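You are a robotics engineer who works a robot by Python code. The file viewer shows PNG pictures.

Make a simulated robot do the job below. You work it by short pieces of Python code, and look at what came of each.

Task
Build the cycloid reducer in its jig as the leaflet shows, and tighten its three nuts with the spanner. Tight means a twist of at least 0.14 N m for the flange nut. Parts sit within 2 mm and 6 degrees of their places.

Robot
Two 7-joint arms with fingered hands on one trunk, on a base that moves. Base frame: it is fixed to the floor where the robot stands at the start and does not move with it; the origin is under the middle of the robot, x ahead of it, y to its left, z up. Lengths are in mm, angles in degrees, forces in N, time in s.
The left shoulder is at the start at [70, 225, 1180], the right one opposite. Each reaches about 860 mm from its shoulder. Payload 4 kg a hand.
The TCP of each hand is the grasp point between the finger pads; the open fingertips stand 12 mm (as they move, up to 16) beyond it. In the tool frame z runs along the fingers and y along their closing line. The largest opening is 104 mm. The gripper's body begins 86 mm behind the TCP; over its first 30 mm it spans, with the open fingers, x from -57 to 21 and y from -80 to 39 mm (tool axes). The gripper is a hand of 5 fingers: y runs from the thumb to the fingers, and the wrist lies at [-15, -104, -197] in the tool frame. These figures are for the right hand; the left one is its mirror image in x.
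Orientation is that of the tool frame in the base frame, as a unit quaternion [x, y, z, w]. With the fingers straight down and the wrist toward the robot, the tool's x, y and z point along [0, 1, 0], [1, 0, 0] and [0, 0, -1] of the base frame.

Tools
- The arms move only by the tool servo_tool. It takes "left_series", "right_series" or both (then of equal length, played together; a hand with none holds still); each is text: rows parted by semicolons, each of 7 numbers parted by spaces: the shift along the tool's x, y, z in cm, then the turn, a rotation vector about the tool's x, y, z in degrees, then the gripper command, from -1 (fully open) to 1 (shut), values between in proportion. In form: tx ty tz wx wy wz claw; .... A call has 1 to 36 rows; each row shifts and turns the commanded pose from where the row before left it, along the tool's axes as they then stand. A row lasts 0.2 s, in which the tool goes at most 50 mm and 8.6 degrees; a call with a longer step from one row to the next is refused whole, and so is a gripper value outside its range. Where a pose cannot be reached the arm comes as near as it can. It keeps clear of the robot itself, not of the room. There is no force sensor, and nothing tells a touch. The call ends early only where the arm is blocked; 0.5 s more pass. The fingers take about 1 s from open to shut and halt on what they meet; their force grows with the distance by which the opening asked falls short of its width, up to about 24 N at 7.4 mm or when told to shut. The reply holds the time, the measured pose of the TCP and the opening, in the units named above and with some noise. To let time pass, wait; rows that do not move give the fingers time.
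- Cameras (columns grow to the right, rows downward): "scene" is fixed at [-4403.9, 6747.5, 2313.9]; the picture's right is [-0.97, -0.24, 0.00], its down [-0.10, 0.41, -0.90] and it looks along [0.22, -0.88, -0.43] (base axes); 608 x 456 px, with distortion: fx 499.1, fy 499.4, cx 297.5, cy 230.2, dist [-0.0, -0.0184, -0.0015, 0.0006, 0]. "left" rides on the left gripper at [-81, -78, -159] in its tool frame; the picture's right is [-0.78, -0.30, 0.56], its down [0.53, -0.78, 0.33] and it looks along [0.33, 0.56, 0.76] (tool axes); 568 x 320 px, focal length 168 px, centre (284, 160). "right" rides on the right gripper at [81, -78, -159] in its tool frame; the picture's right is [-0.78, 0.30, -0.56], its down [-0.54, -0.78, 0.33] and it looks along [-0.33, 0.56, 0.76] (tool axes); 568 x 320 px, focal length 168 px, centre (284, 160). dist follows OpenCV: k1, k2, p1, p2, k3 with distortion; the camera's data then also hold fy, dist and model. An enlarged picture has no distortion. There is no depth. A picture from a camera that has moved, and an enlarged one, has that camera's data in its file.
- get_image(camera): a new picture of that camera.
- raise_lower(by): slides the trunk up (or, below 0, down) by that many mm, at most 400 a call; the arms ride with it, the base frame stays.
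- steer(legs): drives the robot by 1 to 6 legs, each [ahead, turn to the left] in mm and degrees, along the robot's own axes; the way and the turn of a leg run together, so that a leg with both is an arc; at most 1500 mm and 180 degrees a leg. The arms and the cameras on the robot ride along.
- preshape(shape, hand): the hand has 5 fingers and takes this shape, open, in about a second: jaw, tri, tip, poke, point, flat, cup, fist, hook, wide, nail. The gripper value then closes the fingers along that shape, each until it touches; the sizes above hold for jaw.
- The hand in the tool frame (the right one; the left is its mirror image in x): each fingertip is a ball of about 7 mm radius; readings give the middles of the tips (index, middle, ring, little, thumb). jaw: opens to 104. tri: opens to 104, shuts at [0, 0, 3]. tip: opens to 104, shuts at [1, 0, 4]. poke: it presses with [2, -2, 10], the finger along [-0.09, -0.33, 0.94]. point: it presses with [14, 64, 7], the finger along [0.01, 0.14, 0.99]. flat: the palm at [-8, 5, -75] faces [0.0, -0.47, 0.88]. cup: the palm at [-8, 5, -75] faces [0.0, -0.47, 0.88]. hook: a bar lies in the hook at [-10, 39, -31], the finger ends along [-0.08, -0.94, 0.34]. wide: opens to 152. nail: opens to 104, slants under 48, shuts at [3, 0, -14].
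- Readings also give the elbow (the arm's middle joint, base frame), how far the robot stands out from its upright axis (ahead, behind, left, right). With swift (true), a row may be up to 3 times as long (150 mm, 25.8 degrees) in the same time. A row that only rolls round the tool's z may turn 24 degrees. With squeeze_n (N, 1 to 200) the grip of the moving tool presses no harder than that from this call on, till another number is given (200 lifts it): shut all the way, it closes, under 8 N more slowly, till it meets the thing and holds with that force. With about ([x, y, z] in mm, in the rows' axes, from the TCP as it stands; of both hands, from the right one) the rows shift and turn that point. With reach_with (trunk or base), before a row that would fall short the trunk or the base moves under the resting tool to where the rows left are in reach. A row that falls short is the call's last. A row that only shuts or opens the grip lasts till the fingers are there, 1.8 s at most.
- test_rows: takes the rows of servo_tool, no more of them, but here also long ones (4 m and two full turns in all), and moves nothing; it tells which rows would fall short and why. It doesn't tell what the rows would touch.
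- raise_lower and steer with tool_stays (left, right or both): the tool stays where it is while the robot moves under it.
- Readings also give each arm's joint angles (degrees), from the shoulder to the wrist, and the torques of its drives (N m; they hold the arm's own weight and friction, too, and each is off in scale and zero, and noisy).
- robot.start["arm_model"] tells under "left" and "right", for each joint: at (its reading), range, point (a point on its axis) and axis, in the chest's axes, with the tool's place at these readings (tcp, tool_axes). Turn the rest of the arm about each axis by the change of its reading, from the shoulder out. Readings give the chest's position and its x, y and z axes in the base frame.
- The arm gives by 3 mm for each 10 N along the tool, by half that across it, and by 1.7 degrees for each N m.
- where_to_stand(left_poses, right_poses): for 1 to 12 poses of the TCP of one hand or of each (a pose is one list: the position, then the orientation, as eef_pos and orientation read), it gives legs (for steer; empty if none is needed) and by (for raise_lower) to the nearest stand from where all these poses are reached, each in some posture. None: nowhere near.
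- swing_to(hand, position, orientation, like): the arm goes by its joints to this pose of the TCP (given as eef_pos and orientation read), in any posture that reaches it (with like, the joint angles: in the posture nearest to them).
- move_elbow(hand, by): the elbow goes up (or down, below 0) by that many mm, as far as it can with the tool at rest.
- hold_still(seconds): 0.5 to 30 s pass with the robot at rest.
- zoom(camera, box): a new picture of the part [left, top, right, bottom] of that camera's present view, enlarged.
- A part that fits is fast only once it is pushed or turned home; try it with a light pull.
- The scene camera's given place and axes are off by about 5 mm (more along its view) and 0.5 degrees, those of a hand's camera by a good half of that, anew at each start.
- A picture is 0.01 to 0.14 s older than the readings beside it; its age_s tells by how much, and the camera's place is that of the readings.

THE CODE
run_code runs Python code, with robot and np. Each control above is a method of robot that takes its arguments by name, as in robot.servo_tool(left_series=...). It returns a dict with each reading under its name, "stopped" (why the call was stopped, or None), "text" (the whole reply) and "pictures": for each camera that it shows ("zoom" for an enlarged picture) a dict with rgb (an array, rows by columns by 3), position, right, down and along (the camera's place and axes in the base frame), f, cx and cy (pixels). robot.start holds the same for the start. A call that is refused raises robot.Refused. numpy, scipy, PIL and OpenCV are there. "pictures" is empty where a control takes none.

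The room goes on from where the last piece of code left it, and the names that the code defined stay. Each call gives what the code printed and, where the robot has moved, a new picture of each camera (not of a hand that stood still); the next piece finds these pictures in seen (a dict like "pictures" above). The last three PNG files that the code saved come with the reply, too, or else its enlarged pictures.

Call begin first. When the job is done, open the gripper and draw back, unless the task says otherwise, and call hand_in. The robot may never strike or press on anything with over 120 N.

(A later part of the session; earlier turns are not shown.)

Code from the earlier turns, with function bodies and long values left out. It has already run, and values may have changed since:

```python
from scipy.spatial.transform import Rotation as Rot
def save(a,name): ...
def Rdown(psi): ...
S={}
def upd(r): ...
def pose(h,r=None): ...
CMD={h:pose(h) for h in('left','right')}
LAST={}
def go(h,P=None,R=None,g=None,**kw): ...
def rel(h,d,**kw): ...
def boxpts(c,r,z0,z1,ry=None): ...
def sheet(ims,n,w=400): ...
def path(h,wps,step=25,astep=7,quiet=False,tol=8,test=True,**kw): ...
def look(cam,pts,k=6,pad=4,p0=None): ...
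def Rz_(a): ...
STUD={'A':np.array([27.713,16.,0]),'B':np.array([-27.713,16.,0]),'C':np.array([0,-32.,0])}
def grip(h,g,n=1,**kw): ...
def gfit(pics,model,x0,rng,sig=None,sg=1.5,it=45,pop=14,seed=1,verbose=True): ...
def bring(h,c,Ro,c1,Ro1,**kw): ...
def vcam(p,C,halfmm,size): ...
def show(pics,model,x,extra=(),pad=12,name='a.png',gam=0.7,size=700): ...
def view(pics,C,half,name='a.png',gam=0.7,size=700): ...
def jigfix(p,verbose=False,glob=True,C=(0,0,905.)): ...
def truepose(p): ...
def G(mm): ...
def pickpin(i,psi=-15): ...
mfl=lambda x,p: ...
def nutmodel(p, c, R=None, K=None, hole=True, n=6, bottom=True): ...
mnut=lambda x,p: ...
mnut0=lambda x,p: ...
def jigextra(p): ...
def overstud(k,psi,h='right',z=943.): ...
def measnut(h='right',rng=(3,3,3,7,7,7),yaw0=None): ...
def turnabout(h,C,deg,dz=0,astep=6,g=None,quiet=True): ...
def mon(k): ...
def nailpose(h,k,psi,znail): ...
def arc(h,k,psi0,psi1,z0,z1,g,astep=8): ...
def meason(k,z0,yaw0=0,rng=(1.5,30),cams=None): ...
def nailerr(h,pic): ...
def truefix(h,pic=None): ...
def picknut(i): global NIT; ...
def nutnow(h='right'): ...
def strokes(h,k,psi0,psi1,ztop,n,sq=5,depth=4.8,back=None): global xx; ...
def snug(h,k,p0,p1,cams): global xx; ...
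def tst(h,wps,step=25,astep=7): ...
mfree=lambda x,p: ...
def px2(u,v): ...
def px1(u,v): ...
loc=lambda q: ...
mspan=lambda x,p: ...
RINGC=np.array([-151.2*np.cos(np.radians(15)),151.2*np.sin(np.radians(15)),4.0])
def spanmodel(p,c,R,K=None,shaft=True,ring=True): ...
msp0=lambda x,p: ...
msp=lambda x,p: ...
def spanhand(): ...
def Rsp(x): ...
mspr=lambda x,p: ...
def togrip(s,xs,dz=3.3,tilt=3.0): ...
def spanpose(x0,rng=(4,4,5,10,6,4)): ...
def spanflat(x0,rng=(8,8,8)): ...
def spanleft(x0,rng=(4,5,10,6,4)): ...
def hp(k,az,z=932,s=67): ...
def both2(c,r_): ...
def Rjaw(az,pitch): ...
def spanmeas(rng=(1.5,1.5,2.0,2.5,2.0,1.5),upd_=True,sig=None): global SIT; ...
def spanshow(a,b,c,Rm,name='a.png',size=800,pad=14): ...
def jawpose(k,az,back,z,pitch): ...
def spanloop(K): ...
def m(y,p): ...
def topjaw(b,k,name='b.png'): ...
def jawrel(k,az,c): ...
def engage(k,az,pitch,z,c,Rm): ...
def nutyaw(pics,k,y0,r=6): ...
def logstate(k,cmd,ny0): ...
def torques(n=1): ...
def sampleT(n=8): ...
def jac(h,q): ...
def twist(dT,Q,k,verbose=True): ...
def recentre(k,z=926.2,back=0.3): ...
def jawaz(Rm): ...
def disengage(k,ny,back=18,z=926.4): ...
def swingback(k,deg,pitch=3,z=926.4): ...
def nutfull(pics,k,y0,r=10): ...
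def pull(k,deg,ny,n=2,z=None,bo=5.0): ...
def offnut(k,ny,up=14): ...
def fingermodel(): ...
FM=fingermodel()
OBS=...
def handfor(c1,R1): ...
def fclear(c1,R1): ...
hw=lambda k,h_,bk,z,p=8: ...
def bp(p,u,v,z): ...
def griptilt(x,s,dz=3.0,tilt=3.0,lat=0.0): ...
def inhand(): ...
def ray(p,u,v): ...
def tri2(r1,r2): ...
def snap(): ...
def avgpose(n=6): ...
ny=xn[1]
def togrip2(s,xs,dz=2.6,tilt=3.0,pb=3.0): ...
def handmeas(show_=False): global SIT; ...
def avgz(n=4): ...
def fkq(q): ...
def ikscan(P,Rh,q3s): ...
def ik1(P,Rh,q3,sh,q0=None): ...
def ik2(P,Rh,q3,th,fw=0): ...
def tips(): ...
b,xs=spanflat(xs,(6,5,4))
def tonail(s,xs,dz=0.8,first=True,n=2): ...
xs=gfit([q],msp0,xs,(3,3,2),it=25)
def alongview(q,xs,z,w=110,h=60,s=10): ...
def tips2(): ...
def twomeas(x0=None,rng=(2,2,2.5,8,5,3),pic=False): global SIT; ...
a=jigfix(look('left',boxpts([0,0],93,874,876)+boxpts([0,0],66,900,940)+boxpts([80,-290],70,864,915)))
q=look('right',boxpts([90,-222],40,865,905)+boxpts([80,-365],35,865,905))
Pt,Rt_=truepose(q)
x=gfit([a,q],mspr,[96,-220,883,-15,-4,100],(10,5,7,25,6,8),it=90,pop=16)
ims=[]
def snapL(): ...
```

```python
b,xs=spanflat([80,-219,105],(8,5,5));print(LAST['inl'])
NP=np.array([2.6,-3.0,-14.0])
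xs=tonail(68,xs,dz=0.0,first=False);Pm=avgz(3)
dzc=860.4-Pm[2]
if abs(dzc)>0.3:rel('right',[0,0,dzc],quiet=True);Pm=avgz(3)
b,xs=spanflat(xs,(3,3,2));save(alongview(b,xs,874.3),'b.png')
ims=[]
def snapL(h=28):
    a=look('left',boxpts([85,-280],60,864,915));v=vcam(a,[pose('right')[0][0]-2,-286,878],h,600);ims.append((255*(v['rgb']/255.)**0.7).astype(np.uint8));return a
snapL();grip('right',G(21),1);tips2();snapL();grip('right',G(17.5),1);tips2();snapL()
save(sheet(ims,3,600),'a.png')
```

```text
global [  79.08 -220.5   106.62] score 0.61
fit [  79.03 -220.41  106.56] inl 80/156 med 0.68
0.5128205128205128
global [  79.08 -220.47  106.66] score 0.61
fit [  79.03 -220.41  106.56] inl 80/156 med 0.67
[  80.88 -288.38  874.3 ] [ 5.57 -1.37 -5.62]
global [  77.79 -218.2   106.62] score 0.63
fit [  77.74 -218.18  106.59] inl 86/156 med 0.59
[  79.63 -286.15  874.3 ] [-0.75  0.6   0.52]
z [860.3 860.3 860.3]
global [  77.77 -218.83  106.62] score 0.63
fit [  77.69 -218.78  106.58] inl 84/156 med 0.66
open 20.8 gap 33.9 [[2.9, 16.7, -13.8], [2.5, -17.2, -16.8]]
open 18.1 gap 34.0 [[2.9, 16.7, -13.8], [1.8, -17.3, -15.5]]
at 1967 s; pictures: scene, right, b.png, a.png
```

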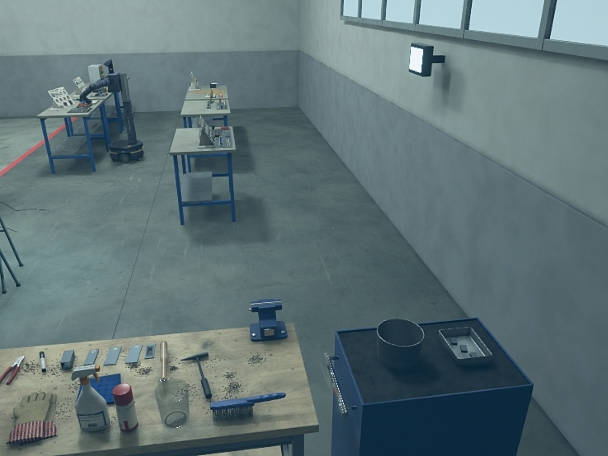

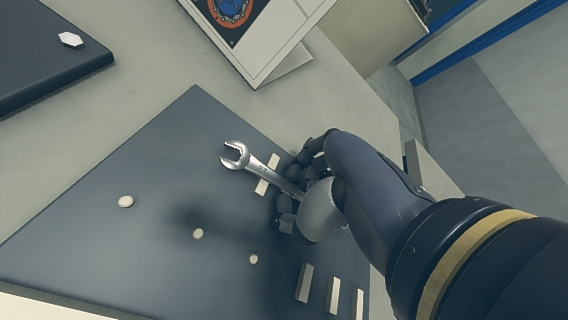

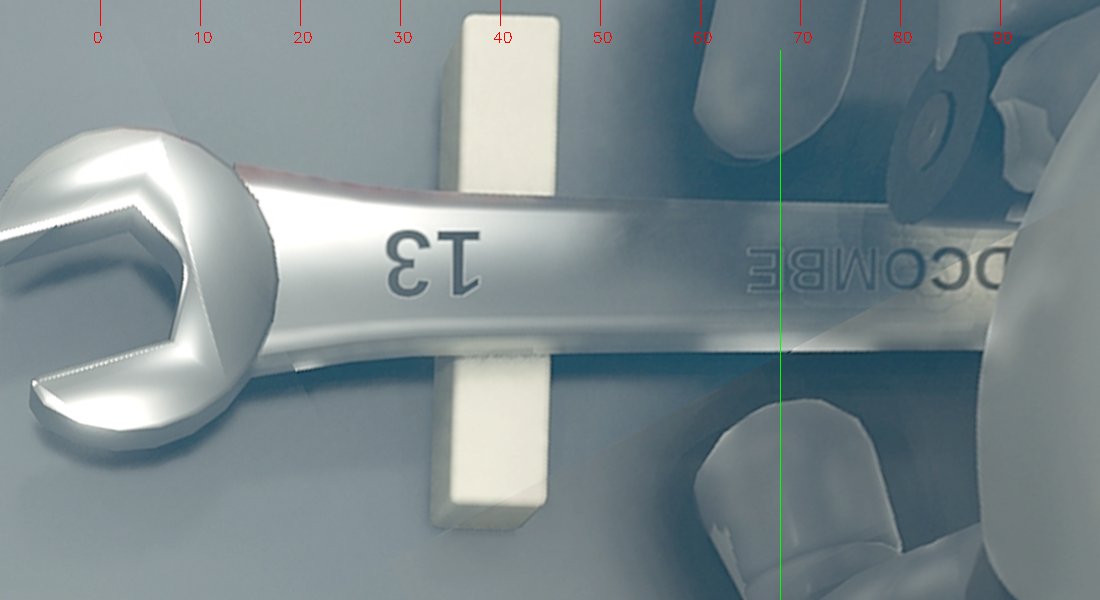

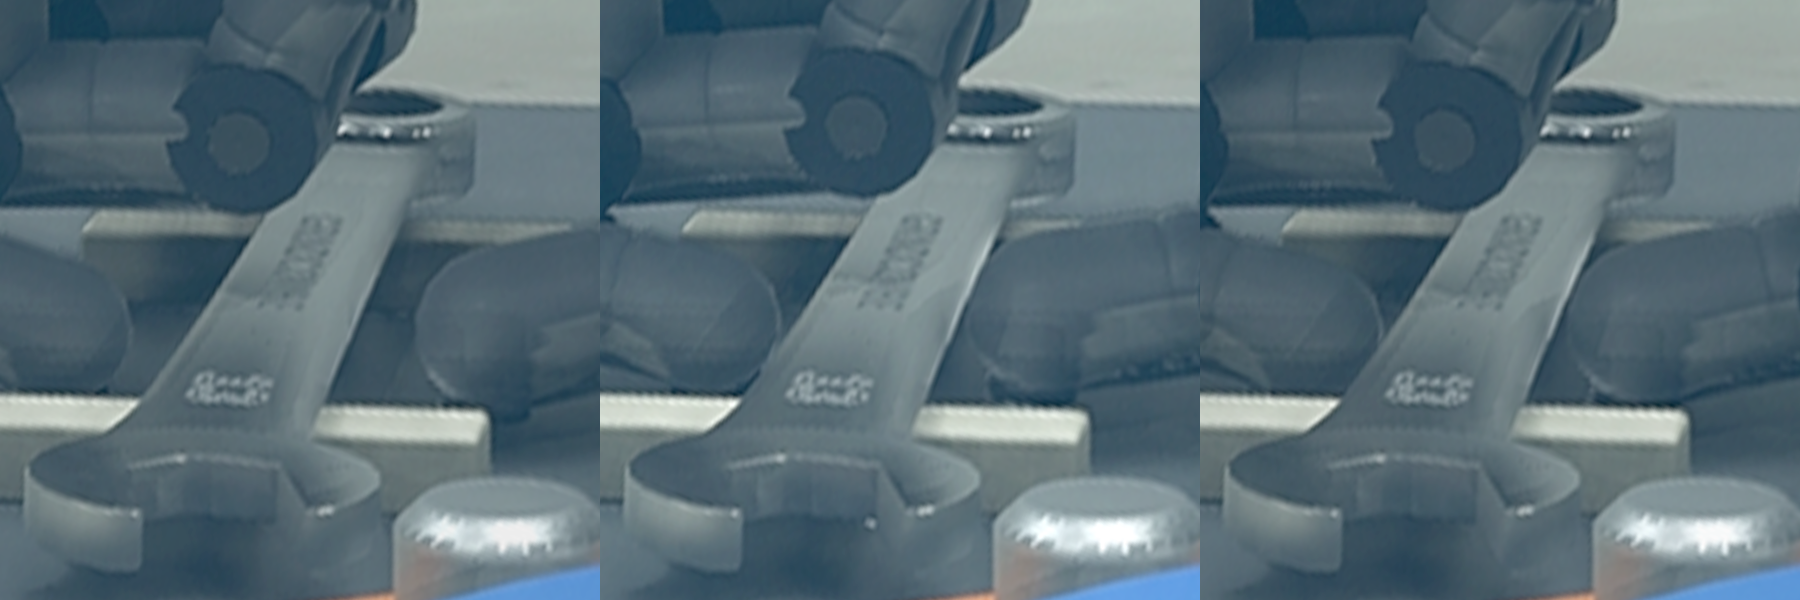

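```python
ims=[]
grip('right',1,3,squeeze_n=3);tips2();snapL()
if S['right_opening']>9:
    grip('right',1,3,squeeze_n=5);tips2();snapL()
if S['right_opening']>9:
    rel('right',[0,0,5],step=2.5,quiet=True);tips2();snapL()
save(sheet(ims,3,600),'a.png')
```

```text
open 10.0 gap 26.0 [[3.4, 11.4, -14.0], [1.4, -14.6, -14.6]]
open 9.0 gap 24.9 [[3.8, 10.7, -13.7], [3.3, -14.2, -15.4]]
at 1969 s; pictures: scene, right, a.png
```

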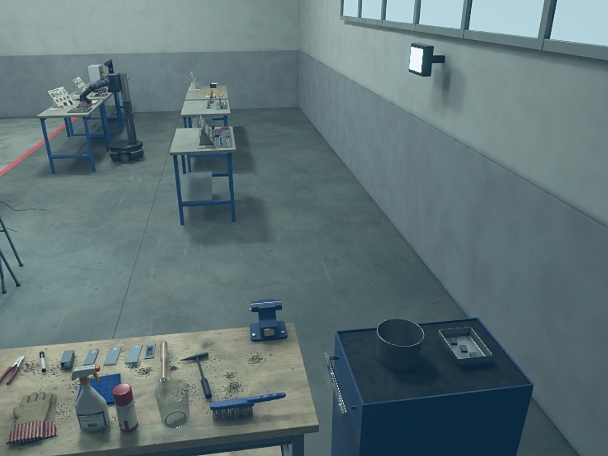

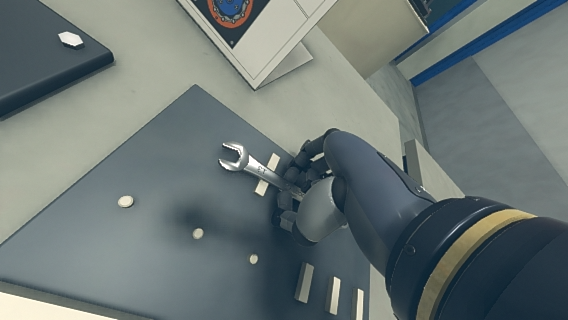

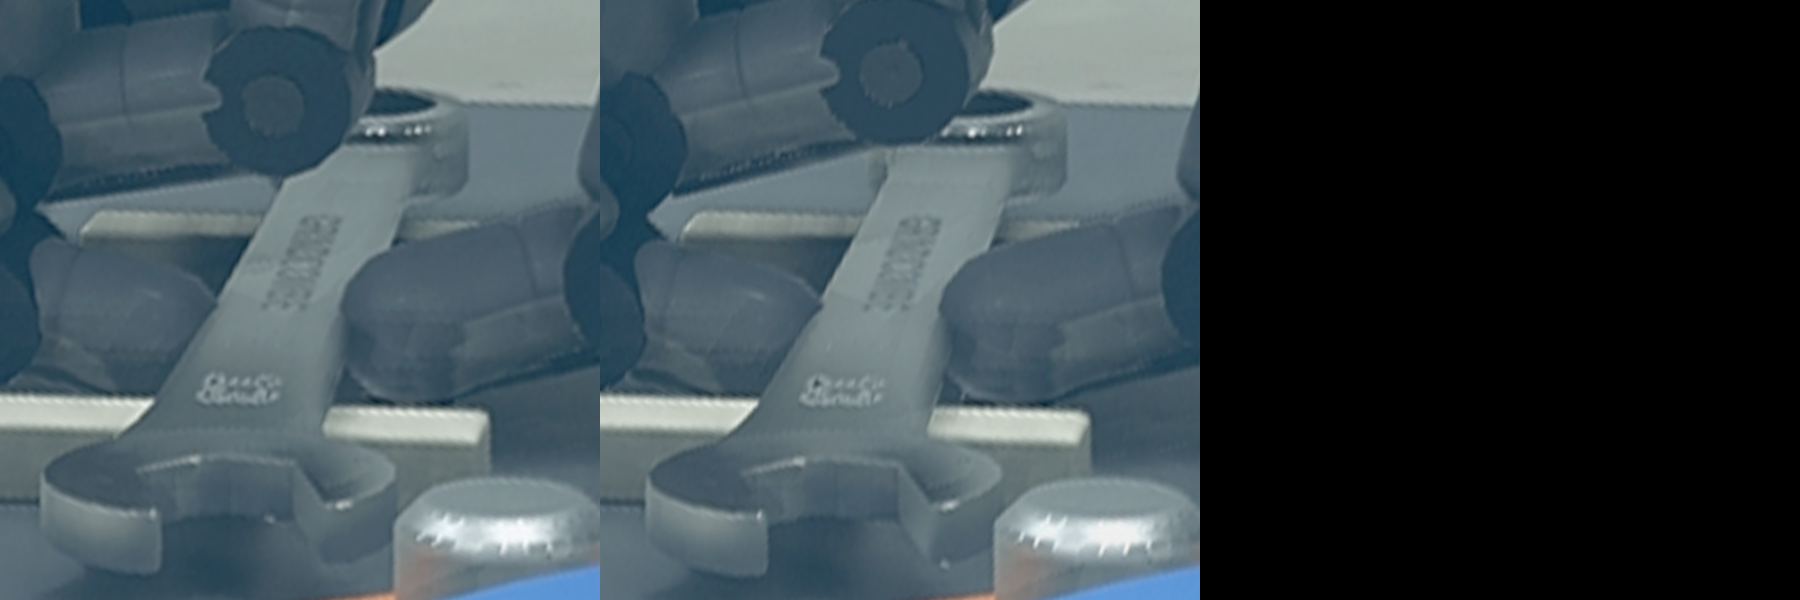

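```python
b,xs=spanflat(xs,(5,4,4));Pt,Rt_=truepose(b);print(LAST['inl'])
SIT=[Rt_.T@(np.array([xs[0],xs[1],874.3])-Pt),Rt_.T@Rz_(xs[2])];inhand()
ims=[]
rel('right',[0,0,7],step=3,quiet=True);twomeas(rng=(2,2,5,8,6,3));snapL()
for i in range(2):
    if S['right_opening']<6:break
    Pn,Rn=CMD['right']
    path('right',[(Pn+[0,0,10],Rn,1),(Pn+[0,12,10],Rn,1),(Pn+[0,-4,3],Rn,1),(Pn,Rn,1)],step=16,quiet=True);upd(robot.hold_still(seconds=1.5));twomeas(rng=(2,2,5,8,6,3));snapL()
tips2();save(sheet(ims,3,600),'a.png')
```

```text
global [  75.96 -218.48  107.69] score 0.59
fit [  75.99 -218.43  107.6 ] inl 103/156 med 0.45
0.6602564102564102
  in hand: shaft pt [  2.42  -3.29 -14.14] pitch 0.0 yaw -0.8 roll -0.0
t 1970 jaw [  75.8 -219.5  882.9] inl 0.64 open 9.0  in hand: shaft pt [  2.18  -1.99 -14.07] pitch -1.8 yaw -2.3 roll 0.8
t 1973 jaw [  77.3 -218.7  885.5] inl 0.52 open 9.0  in hand: shaft pt [  2.19  -2.56 -12.91] pitch -3.4 yaw -1.7 roll 0.1
t 1976 jaw [  77.9 -220.1  883.9] inl 0.58 open 9.0  in hand: shaft pt [  2.42  -1.35 -13.02] pitch -3.1 yaw -1.2 roll -0.8
open 9.0 gap 24.3 [[3.8, 10.7, -13.7], [3.2, -13.6, -15.1]]
at 1976 s; pictures: scene, right, a.png
```

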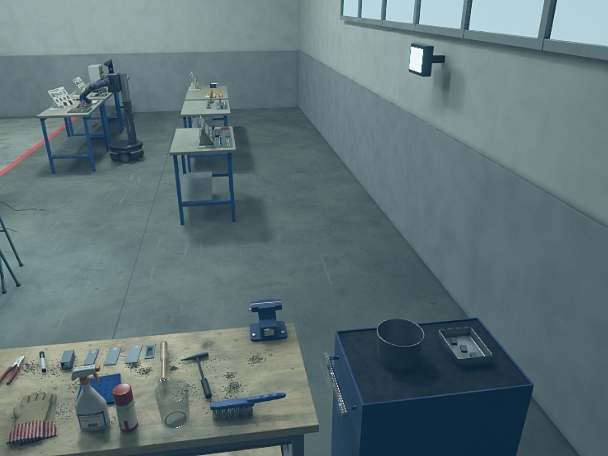

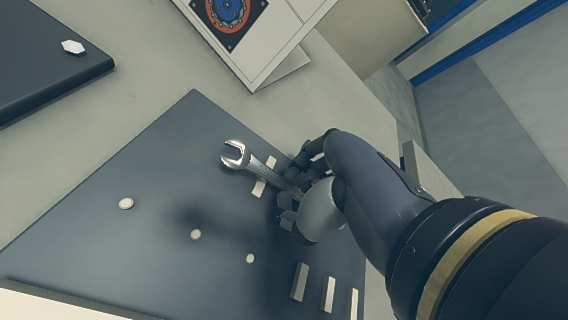

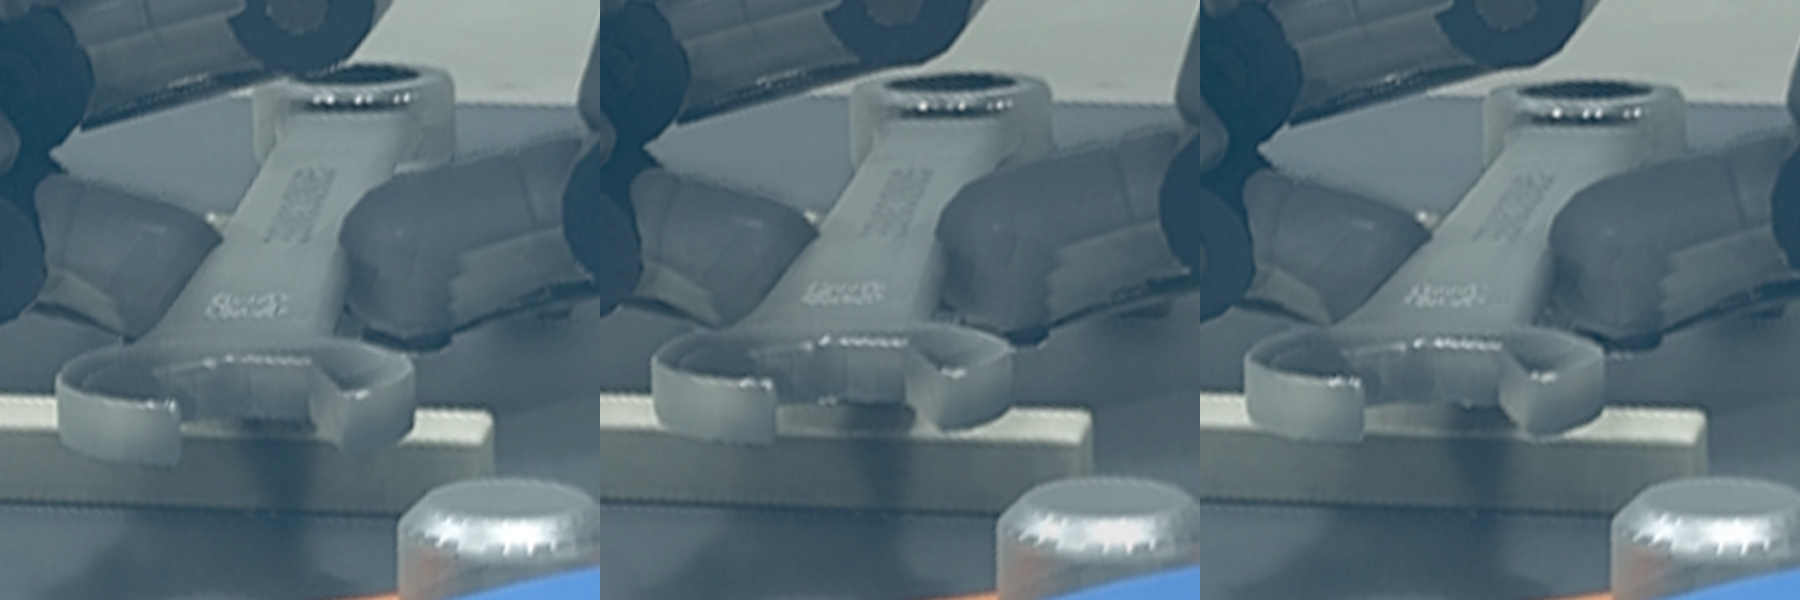

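```python
ims=[]
rel('right',[0,0,5],step=5,quiet=True)
for i in range(3):
    if S['right_opening']<6:break
    Pn,Rn=CMD['right']
    path('right',[(Pn+[0,0,12],Rn,1),(Pn+[0,15,12],Rz_(6)@Rn,1),(Pn+[0,-4,3],Rn,1),(Pn,Rn,1)],step=16,quiet=True);upd(robot.hold_still(seconds=2.5));twomeas(rng=(2,2,5,8,6,3));snapL()
tips2();save(sheet(ims,3,600),'a.png')
```

```text
t 1981 jaw [  77.5 -218.6  890.3] inl 0.58 open 9.0  in hand: shaft pt [  2.5   -2.45 -14.35] pitch -3.4 yaw -0.9 roll 0.5
t 1984 jaw [  77.7 -218.4  890. ] inl 0.59 open 9.0  in hand: shaft pt [  2.49  -2.43 -14.3 ] pitch -3.6 yaw -0.8 roll 0.3
t 1988 jaw [  78.1 -219.2  890.2] inl 0.60 open 9.0  in hand: shaft pt [  2.49  -2.65 -14.38] pitch -4.0 yaw -0.8 roll 0.7
open 9.0 gap 24.3 [[3.8, 10.7, -13.7], [3.2, -13.6, -15.1]]
at 1988 s; pictures: scene, right, a.png
```

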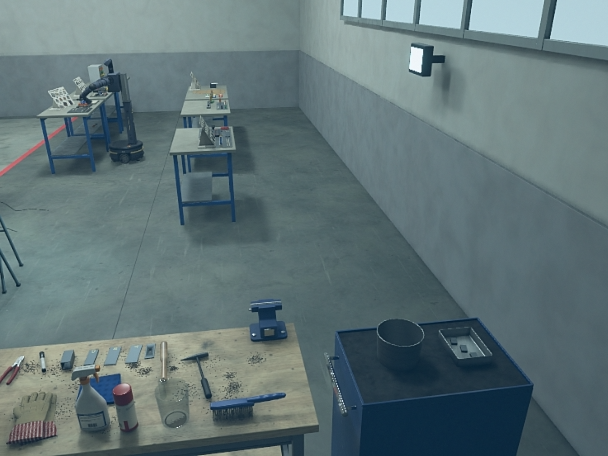

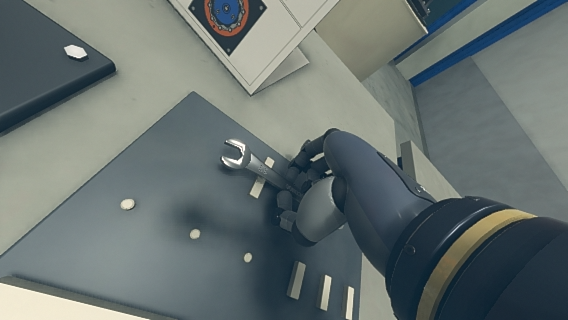

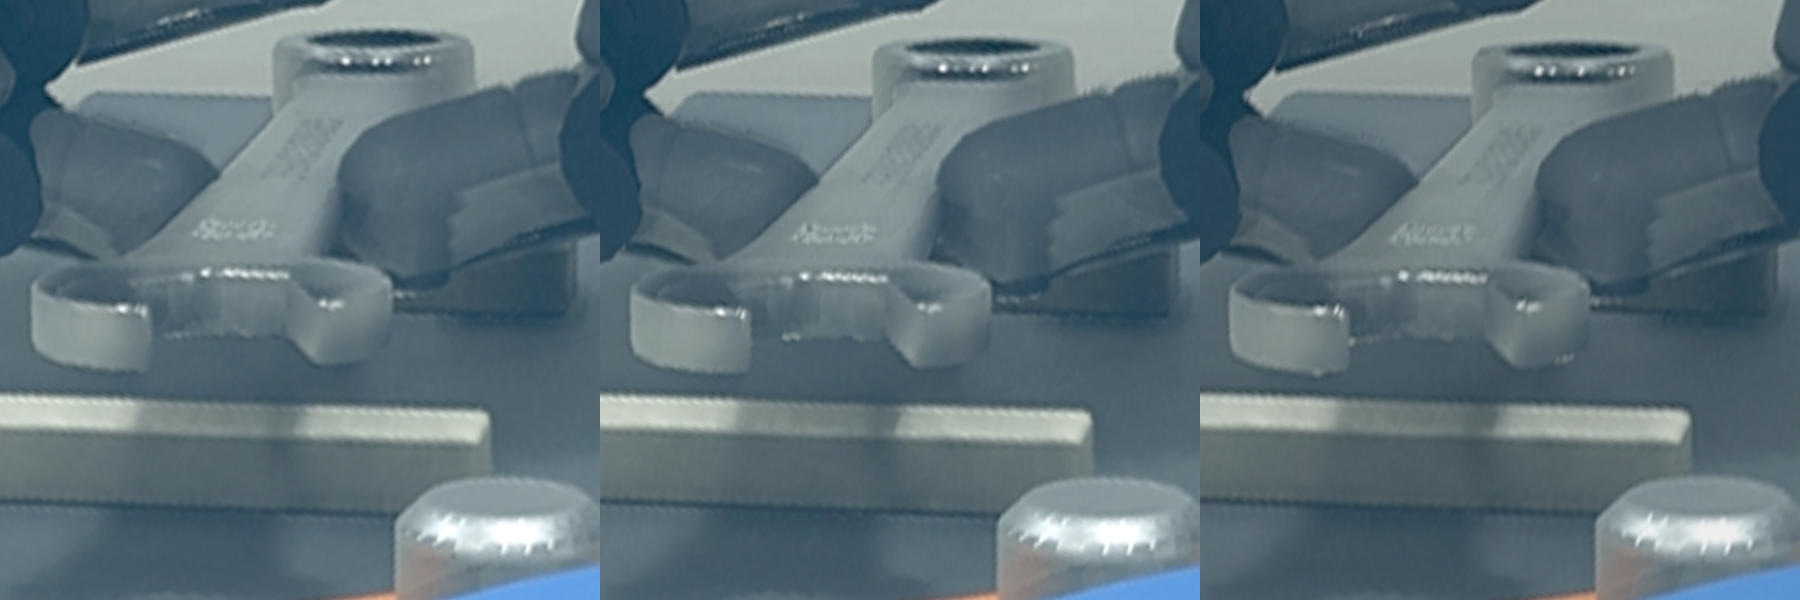

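```python
FMtri=FM
pts_=[];rr_=[]
def cap(p,q,r0,r1,n=6):
    for t in np.linspace(0,1,n):pts_.append(np.array(p)*(1-t)+np.array(q)*t);rr_.append(r0*(1-t)+r1*t)
cap([2.7,-13.6,-14.5],[2,-33,-17.5],8.7,10.0);cap([2,-33,-17.5],[0,-42,-45],10,11)
cap([3.5,10.7,-14],[4,31,-20],8.5,9.5);cap([4,31,-20],[6,44,-42],9.5,10)
cap([-9,-2,-33],[-9,24,-33],8.5,8.5)
FM=(np.array(pts_),np.array(rr_))
print([o[3] for o in OBS])
for pi in(5,7,9):print(pi,[(az,)+fclear(*jawpose('A',az,0,927,pi)) for az in(170,155,140,130,120,110,103,97)])
P0,R0=CMD['right'];pre=[(P0+[0,0,25],R0),(P0+[5,70,62],R0)]
for pi in(6,8,10):
  for az in(169.8,173):
    w=pre+[handfor(*jawpose('A',*t,pi)) for t in[(135,30,945),(az,23,938),(az,21,927),(az,0,927)]]
    print(pi,az,tst('right',w,step=25,astep=7)[1][:130],ik2(*w[-2],-97,0)[3:].round(0))
```

```text
['pin18', 'pin54', 'pin90', 'pin126', 'pin162', 'pin198', 'pin234', 'pin270', 'pin306', 'pin342', 'nutA', 'nutB', 'nutC', 'studA', 'studB', 'studC', 'hub', 'flange', 'ring', 'dowel', 'dowel']
5 [(170, 14.4, 'ring'), (155, 12.1, 'pin342'), (140, 4.1, 'pin306'), (130, 2.8, 'pin306'), (120, 2.4, 'pin306'), (110, 3.5, 'pin270'), (103, 2.5, 'nutC'), (97, 0.5, 'nutC')]
7 [(170, 15.9, 'pin342'), (155, 13.2, 'pin342'), (140, 5.9, 'pin306'), (130, 4.9, 'pin306'), (120, 4.6, 'pin306'), (110, 5.5, 'pin270'), (103, 3.3, 'nutC'), (97, 1.5, 'nutC')]
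9 [(170, 16.9, 'pin342'), (155, 14.4, 'pin342'), (140, 7.8, 'pin306'), (130, 6.9, 'pin306'), (120, 6.8, 'pin306'), (110, 7.1, 'nutC'), (103, 4.4, 'nutC'), (97, 2.7, 'nutC')]
6 169.8 right hand would fall short: row 17 (row 17: joint 7 at its end (1 is at the shoulder); short by 10.0 mm and 6.0 degrees; another  [  76.  -98.   37. -192.]
6 173 right hand would fall short: row 17, 18 (row 17: joint 7 at its end (1 is at the shoulder); short by 6.0 mm and 3.0 degrees; anoth [  74.  -93.   37. -199.]
8 169.8 right hand would fall short: row 17 (row 17: joint 7 at its end (1 is at the shoulder); short by 8.0 mm and 5.0 degrees; another p [  78. -102.   36. -189.]
8 173 right hand would fall short: row 18 (row 18: joint 7 at its end (1 is at the shoulder); short by 10.0 mm and 6.0 degrees; another  [  76.  -97.   36. -196.]
10 169.8 right hand would fall short: row 17 (row 17: joint 7 at its end (1 is at the shoulder); short by 4.0 mm and 2.0 degrees; another p [  80. -106.   36. -186.]
10 173 right hand would fall short: row 18 (row 18: joint 7 at its end (1 is at the shoulder); short by 9.0 mm and 5.0 degrees; another p [  78. -101.   35. -194.]
at 1988 s; pictures: scene
```

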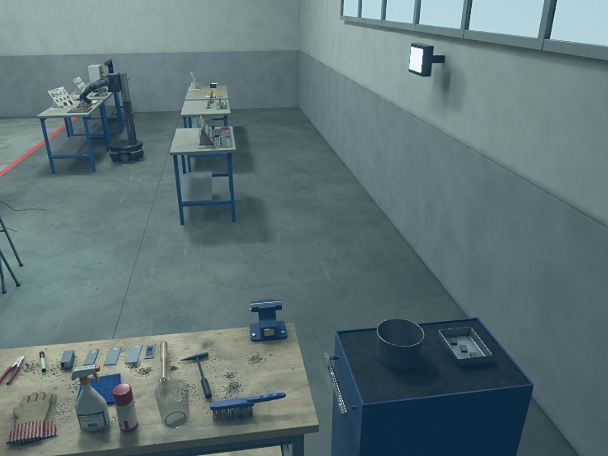

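```python
ok={}
for az in(160,162,164,166):
    w=pre+[handfor(*jawpose('A',*t,9)) for t in[(110,24,940),(110,0,927),(98,0,927),(101,20,927),(130,20,927),(az,20,927),(az,0,927)]]
    t=tst('right',w,step=25,astep=7);ok[az]='every' in t[1];print(az,t[0],t[1][:120])
assert ok[162]
azA=ny+120
c1,R1=jawpose('A',azA,23,927+10,9.5);P1,Rh1=handfor(c1,R1)
path('right',[(P0+[0,0,20],R0,1),(P0+[0,70,54],R0,1),(P1+[3,-30,6],Rh1,1),(P1,Rh1,1)],step=14,astep=4)
a,b,c,Rm=spanmeas(rng=(3,3,4,5,4,3));inhand()
show([a,b],lambda y,p:spanmodel(p,c,Rm),None,size=800)
```

```text
160 27 every row is in reach
162 27 every row is in reach
164 27 every row is in reach
166 28 every row is in reach
right P [ 44.7 -78.6 935.3] yaw 4.2 err [ 0.1 -0.6  0.7] [-0.   0.  -0.1] open 8.2 q [80, 25, -100, 102, -145, 82, -102]
fix 0.57 0.55 jaw [ 36.3   -5.34 936.73] az 109.5 pitch 8.5 roll 1.5 slip [-0.1 -0.3 -0.   1.4 -0.9 -0.2] inl 0.61 hand-cmd [ 0.8  0.5 -0.3]
  in hand: shaft pt [  2.29  -3.01 -13.71] pitch -4.5 yaw -0.6 roll 2.3
at 1993 s; pictures: scene, right, a.png
```

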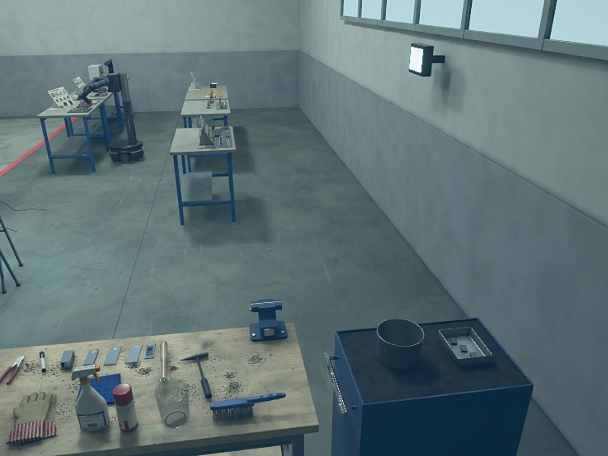

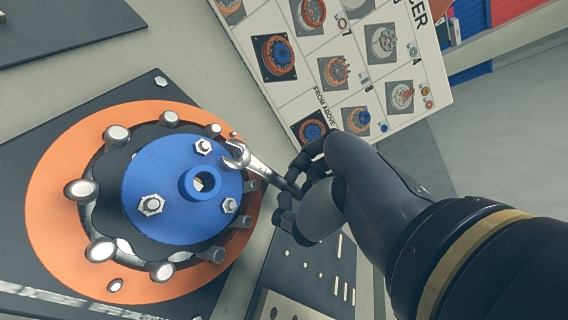

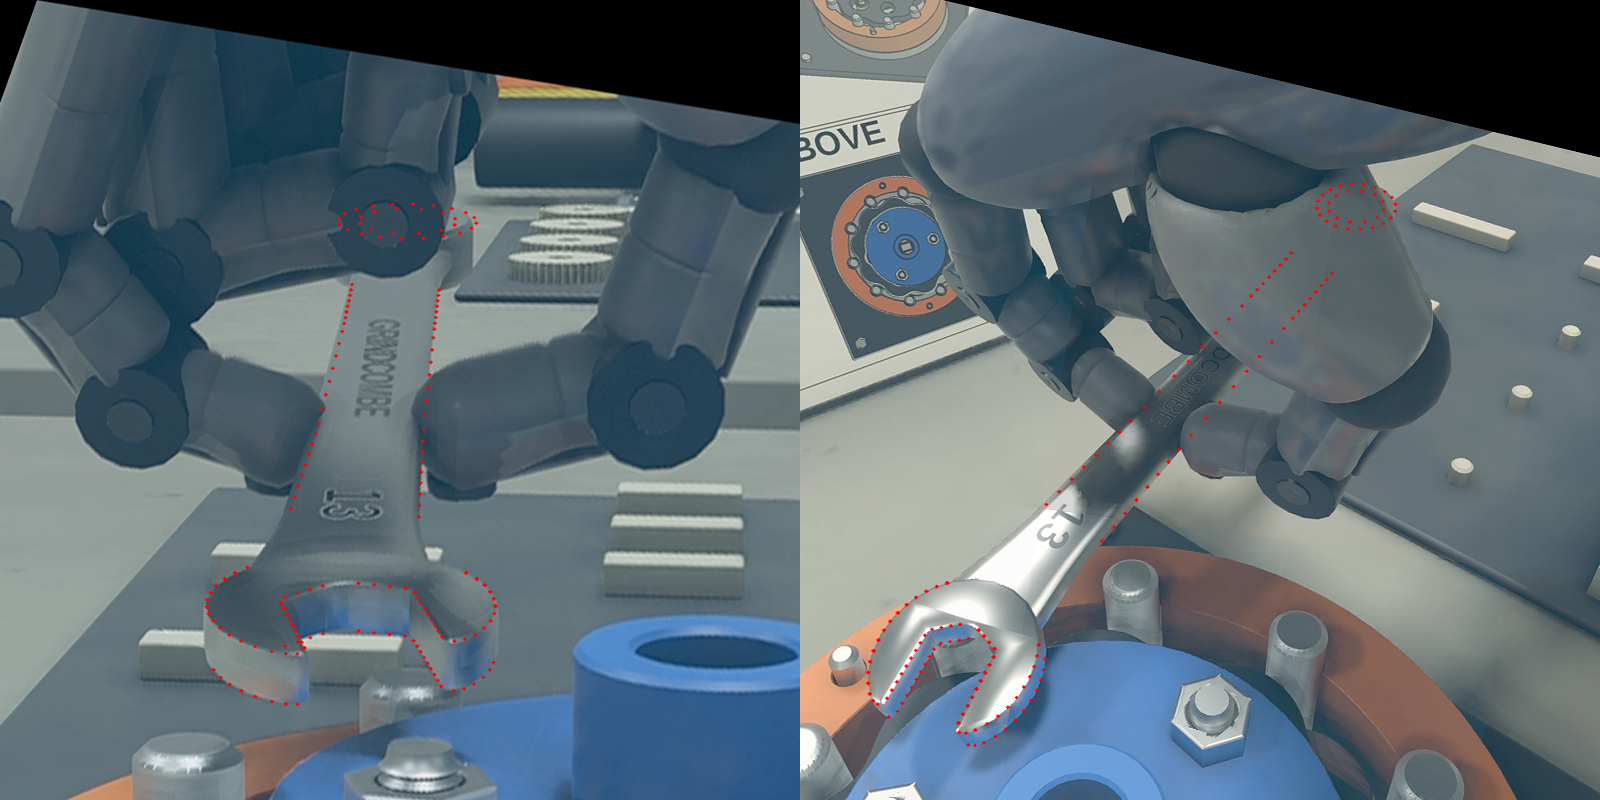

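```python
c1,R1=jawpose('A',azA,19,927.3,9);bring('right',c,Rm,c1,R1,step=3,astep=3,quiet=True)
a,b,c,Rm=spanmeas(rng=(1.5,1.5,1.5,1.5,1.5,1.5))
a,b,c,Rm=engage('A',azA,9,926.9,c,Rm);inhand()
e=jawrel('A',azA,c);print(S['right_opening'],fclear(c,Rm))
if e[0]>-2 and LAST['inl']>0.35:
    b1,b2,ny=pull('A',10,ny,z=927.1);inhand();print(S['right_opening'])
a,b=LAST['sp'][:2];view([a,b],[*STUD['A'][:2],926],36,size=800)
```

```text
fix 0.55 0.53 jaw [ 35.35  -2.31 927.81] az 109.8 pitch 8.2 roll -0.4 slip [ 0.2 -0.   0.1 -0.2 -0.8  0.1] inl 0.58 hand-cmd [1.8 0.1 0. ]
fix 0.57 0.54 jaw [ 31.2    0.92 925.35] az 109.3 pitch 8.6 roll -0.0 slip [-1.  -0.5 -1.  -0.  -0.5 -0.5] inl 0.21 hand-cmd [ 1.5 -0.7 -0.4]
   along -15.37 side 1.82
fix 0.57 0.54 jaw [ 31.17   3.19 926.  ] az 111.0 pitch 9.8 roll -0.8 slip [-1.4  1.2 -0.9 -0.9  0.9  1.2] inl 0.24 hand-cmd [ 1.4 -1.  -0.6]
   along -13.23 side 1.08
fix 0.55 0.54 jaw [ 32.22   2.18 925.66] az 111.0 pitch 9.5 roll -0.7 slip [-0.4 -1.  -1.1 -1.   0.3  1.2] inl 0.27 hand-cmd [ 1.3 -0.1 -0.4]
   along -14.53 side 0.43
fix 0.56 0.56 jaw [ 32.16   1.42 925.64] az 110.2 pitch 9.9 roll -0.1 slip [-0.1 -0.3 -0.9 -0.4  0.9  0.3] inl 0.33 hand-cmd [ 1.1 -0.6 -0.7]
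   along -15.23 side 0.75
fix 0.55 0.56 jaw [ 32.55   3.18 925.76] az 110.4 pitch 10.9 roll 0.8 slip [ 0.1 -1.5 -1.2  0.9  1.   0.2] inl 0.29 hand-cmd [ 2.7 -3.4  0. ]
   along -13.70 side -0.21
blocked
  in hand: shaft pt [  1.58  -3.26 -10.09] pitch -3.3 yaw -3.0 roll 0.2
5.6 (13.1, 'pin270')
at 1999 s; pictures: scene, right, a.png
```

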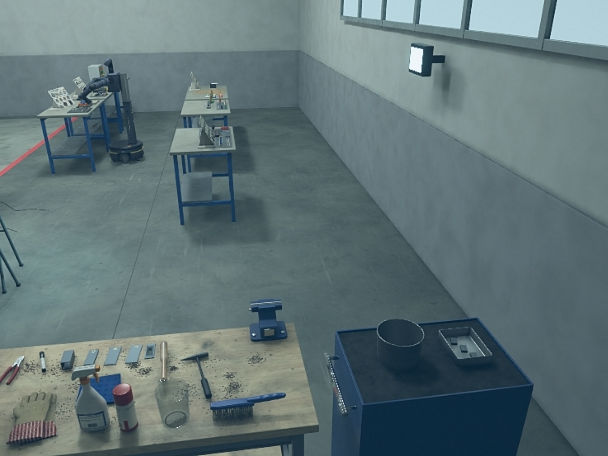

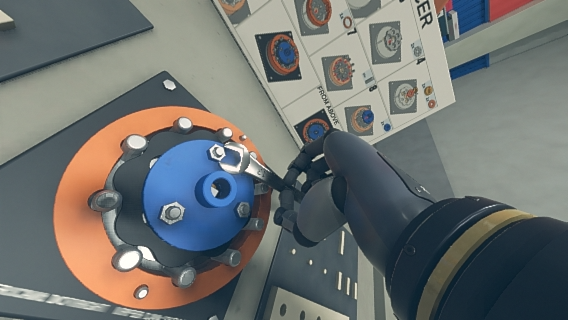

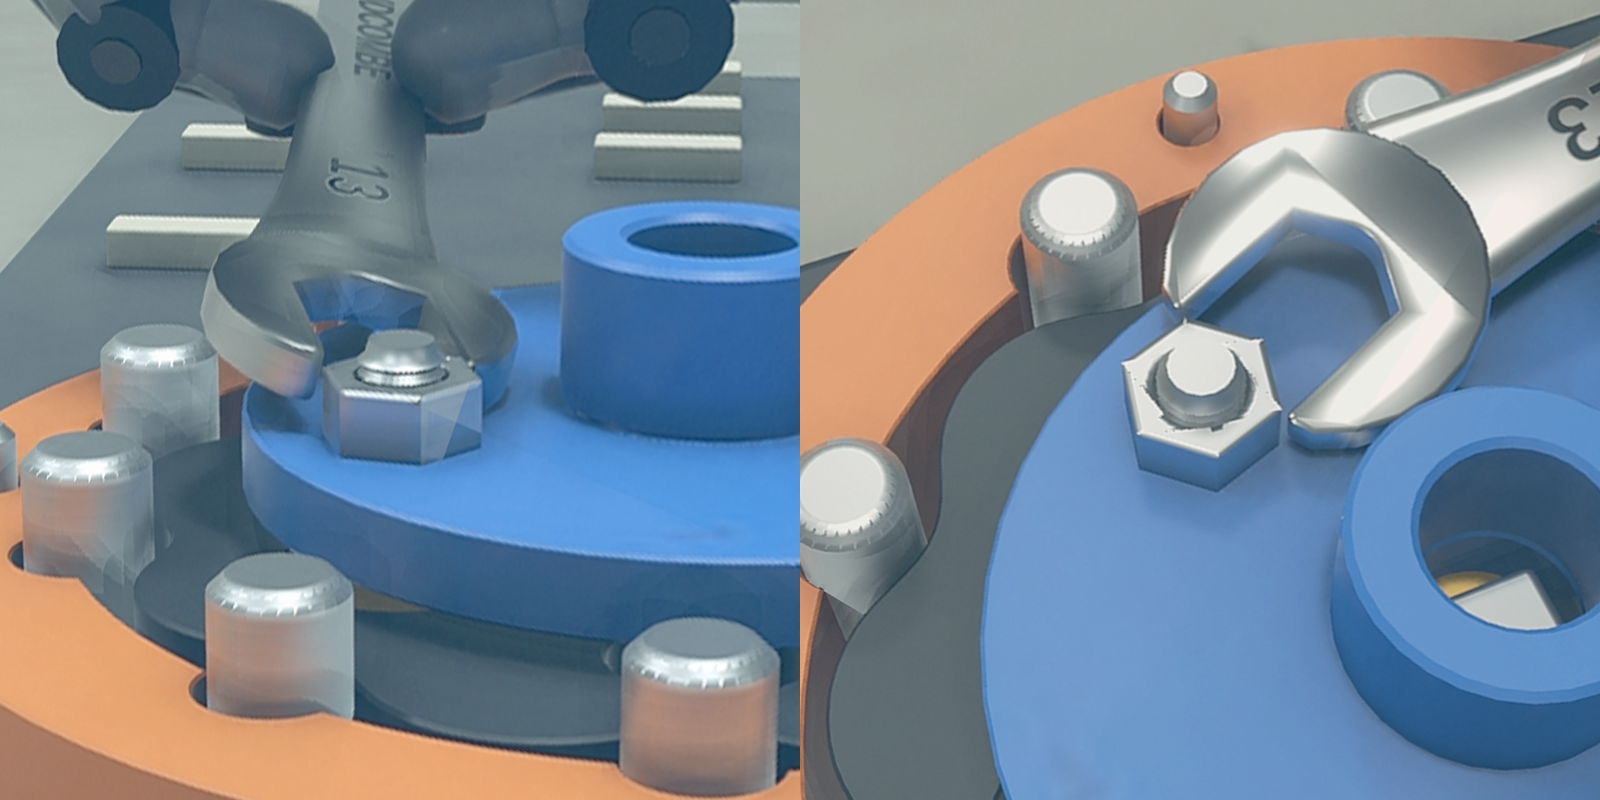

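```python
rel('right',Rz_(azA)@[-9,0,0]+[0,0,1],step=3,quiet=True)
Pn,Rn=CMD['right'];c0=Pn+Rn@SIT[0];a,b=both2(c0,c0+Rn@SIT[1]@RINGC)
x=gfit([a,b],mspr,[c0[0],c0[1],c0[2]+1,-12,10,110],(4,4,4,18,6,5),it=60,pop=14);Pt,Rt_=truepose(b)
c=x[:3].copy();Rm=Rsp(x);SIT=[Rt_.T@(c-Pt),Rt_.T@Rm];inhand();tips2();print(LAST['inl'],Pt-Pn)
show([a,b],mspr,x,size=800);view([a],Pt+Rt_@[2,0,-14],22,size=800,name='b.png')
```

```text
fix 0.56 0.58 global [ 35.03  -0.13 928.48 -13.82   7.33 110.18] score 0.50
fit [ 35.01  -0.1  928.49 -13.86   7.35 110.25] inl 205/376 med 0.48
  in hand: shaft pt [ 3.29 -2.57 -8.23] pitch -6.7 yaw -2.9 roll -11.5
open 5.5 gap 20.0 [[4.0, 8.6, -14.1], [3.2, -11.4, -15.3]]
0.5452127659574468 [ 1.61 -0.11 -0.09]
at 2001 s; pictures: scene, right, a.png, b.png
```

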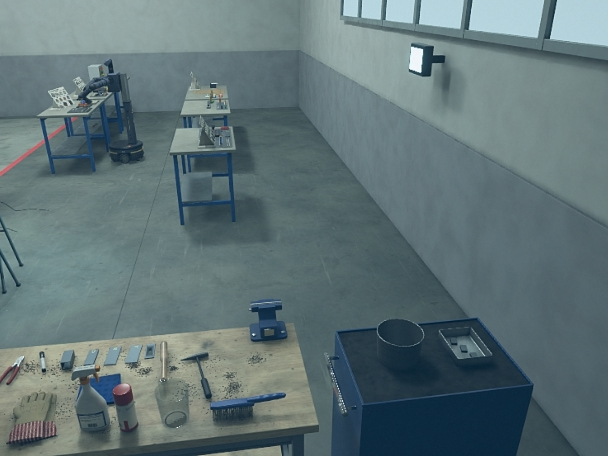

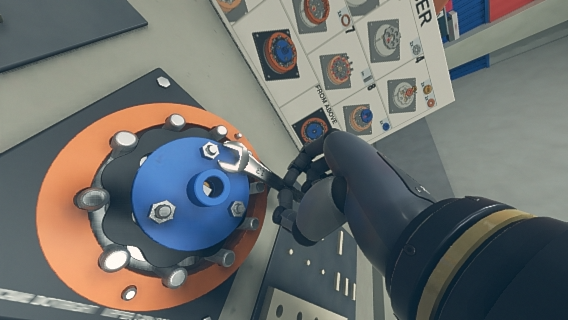

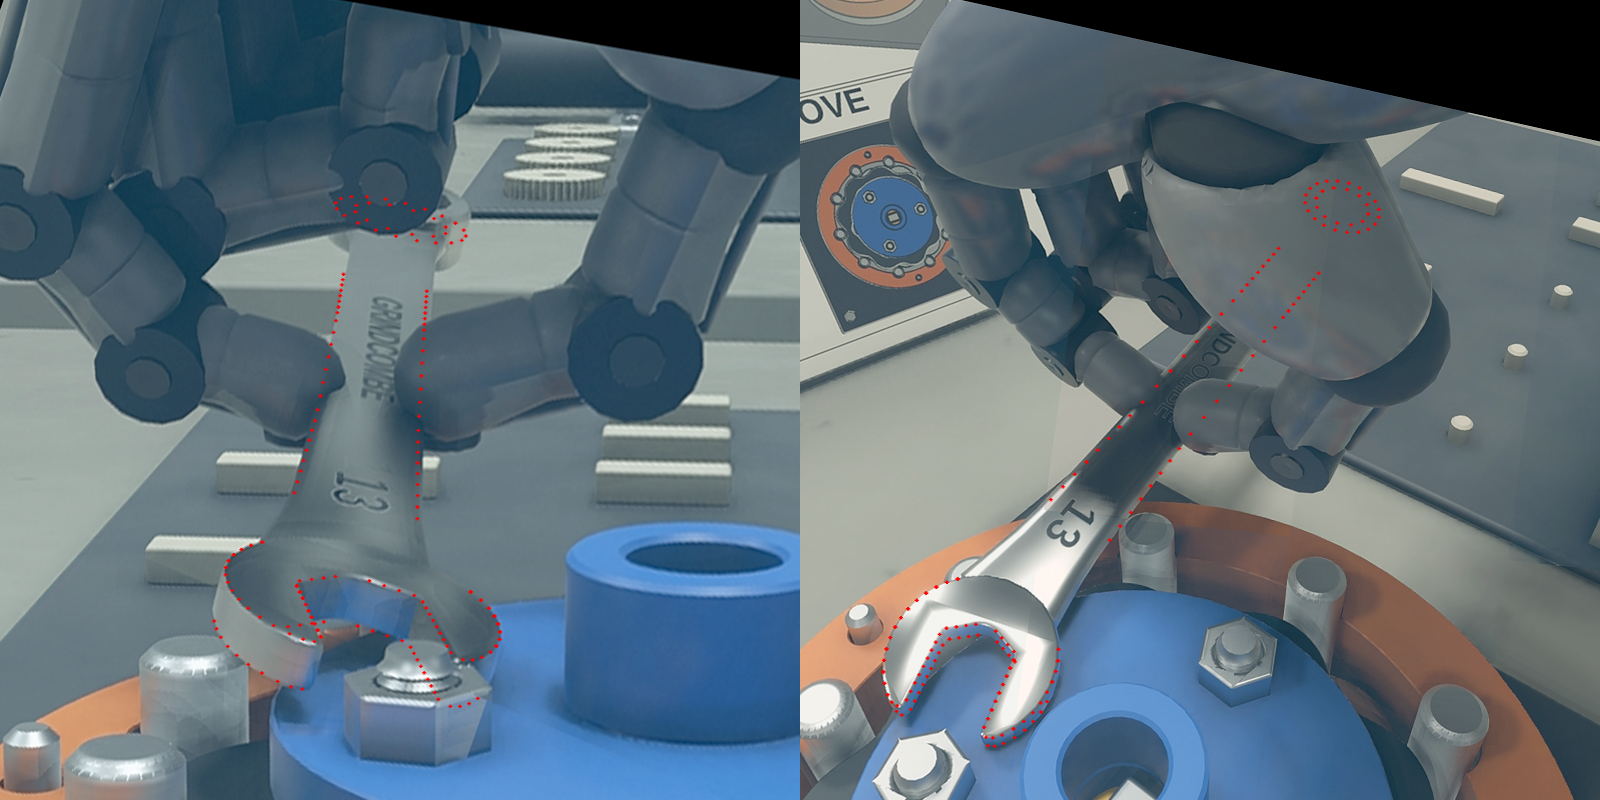

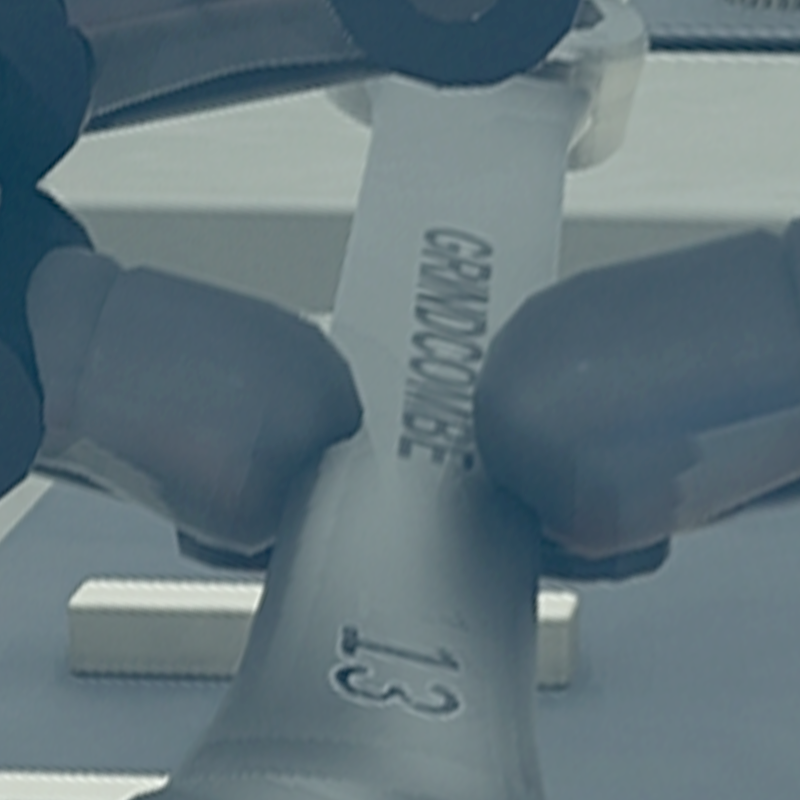

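```python
for pi in(6,8):
  print(pi,[(az,)+fclear(*jawpose('A',az,0,927,pi)) for az in(165,140,130,120,110,103,97,93)])
  for az in(158,162,166,170):
    w=[handfor(*jawpose('A',*t,pi)) for t in[(110,19,928),(110,0,927),(96,0,927),(101,20,927),(130,20,927),(az-10,20,927),(az,20,927),(az,0,927)]]
    t=tst('right',w,step=25,astep=7);print(az,t[0],t[1][:120])
```

```text
6 [(165, 19.2, 'pin342'), (140, 15.7, 'pin306'), (130, 12.5, 'pin306'), (120, 11.8, 'pin306'), (110, 8.5, 'pin306'), (103, 7.4, 'pin306'), (97, 7.1, 'studC'), (93, 5.8, 'studC')]
158 17 every row is in reach
162 18 every row is in reach
166 18 right hand would fall short: row 17 (row 17: joint 7 at its end (1 is at the shoulder); short by 3.0 mm and 2.0 degrees;
170 19 right hand would fall short: row 18 (row 18: joint 7 at its end (1 is at the shoulder); short by 8.0 mm and 5.0 degrees;
8 [(165, 20.4, 'pin342'), (140, 17.4, 'pin342'), (130, 14.5, 'pin306'), (120, 14.0, 'pin306'), (110, 10.7, 'pin306'), (103, 9.8, 'pin306'), (97, 8.4, 'studC'), (93, 7.1, 'studC')]
158 17 every row is in reach
162 18 every row is in reach
166 18 every row is in reach
170 19 right hand would fall short: row 18 (row 18: joint 7 at its end (1 is at the shoulder); short by 6.0 mm and 3.0 degrees;
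at 2001 s; pictures: scene
```

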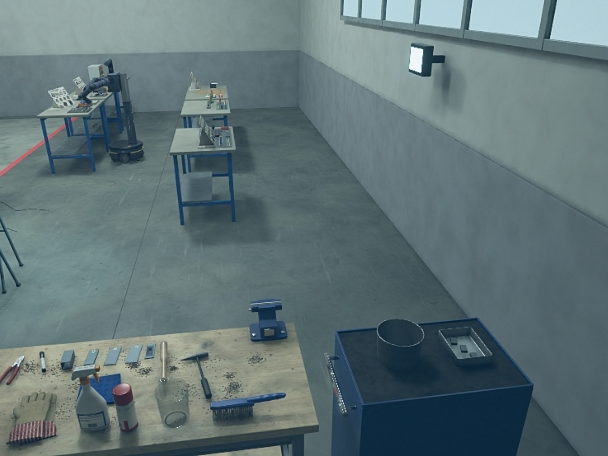

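```python
spanmeas0=spanmeas
def spanmeas(rng=(1.5,1.5,2.0,2.5,2.0,1.5),upd_=True,sig=None):
    global SIT
    old=list(SIT);a,b,c,Rm=spanmeas0(rng)
    if LAST['inl']<0.42:
        Pt,Rt_=truepose(b);c0=Pt+Rt_@old[0];R0=Rt_@old[1];i0=LAST['inl']
        m=lambda y,p:spanmodel(p,c0+y[:3],R0@Rot.from_rotvec(np.radians(y[3:])).as_matrix())
        y=gfit([a,b],m,np.zeros(6),(4,4,5,16,7,5),it=70,verbose=False)
        if LAST['inl']>i0:
            c=c0+y[:3];Rm=R0@Rot.from_rotvec(np.radians(y[3:])).as_matrix();SIT=[Rt_.T@(c-Pt),Rt_.T@Rm];LAST['sp']=(a,b,c,Rm,Pt,Rt_)
            print('  WIDE',c.round(2),Rot.from_matrix(Rm).as_euler('ZYX',degrees=True).round(1),y.round(1),'inl %.2f'%LAST['inl'])
        else:LAST['inl']=i0
    assert LAST['inl']>0.33 and S['right_opening']>2.5,'lost track'
    return a,b,c,Rm
c1,R1=jawpose('A',azA,17,927.6,6.5);bring('right',c,Rm,c1,R1,step=6,astep=2,quiet=True)
a,b,c,Rm=spanmeas(rng=(2,2,2,3,2,2));inhand();tips2()
show([a,b],lambda y,p:spanmodel(p,c,Rm),None,size=800)
```

```text
fix 0.57 0.64 jaw [ 34.13   0.85 926.28] az 110.1 pitch 7.4 roll -0.5 slip [-0.5 -0.2 -1.1 -0.5  0.9  0.7] inl 0.49 hand-cmd [ 2.3  0.8 -0.7]
  in hand: shaft pt [ 3.33 -2.28 -8.08] pitch -5.8 yaw -3.4 roll -12.2
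open 5.5 gap 20.0 [[4.0, 8.6, -14.1], [3.2, -11.4, -15.3]]
at 2003 s; pictures: scene, right, a.png
```

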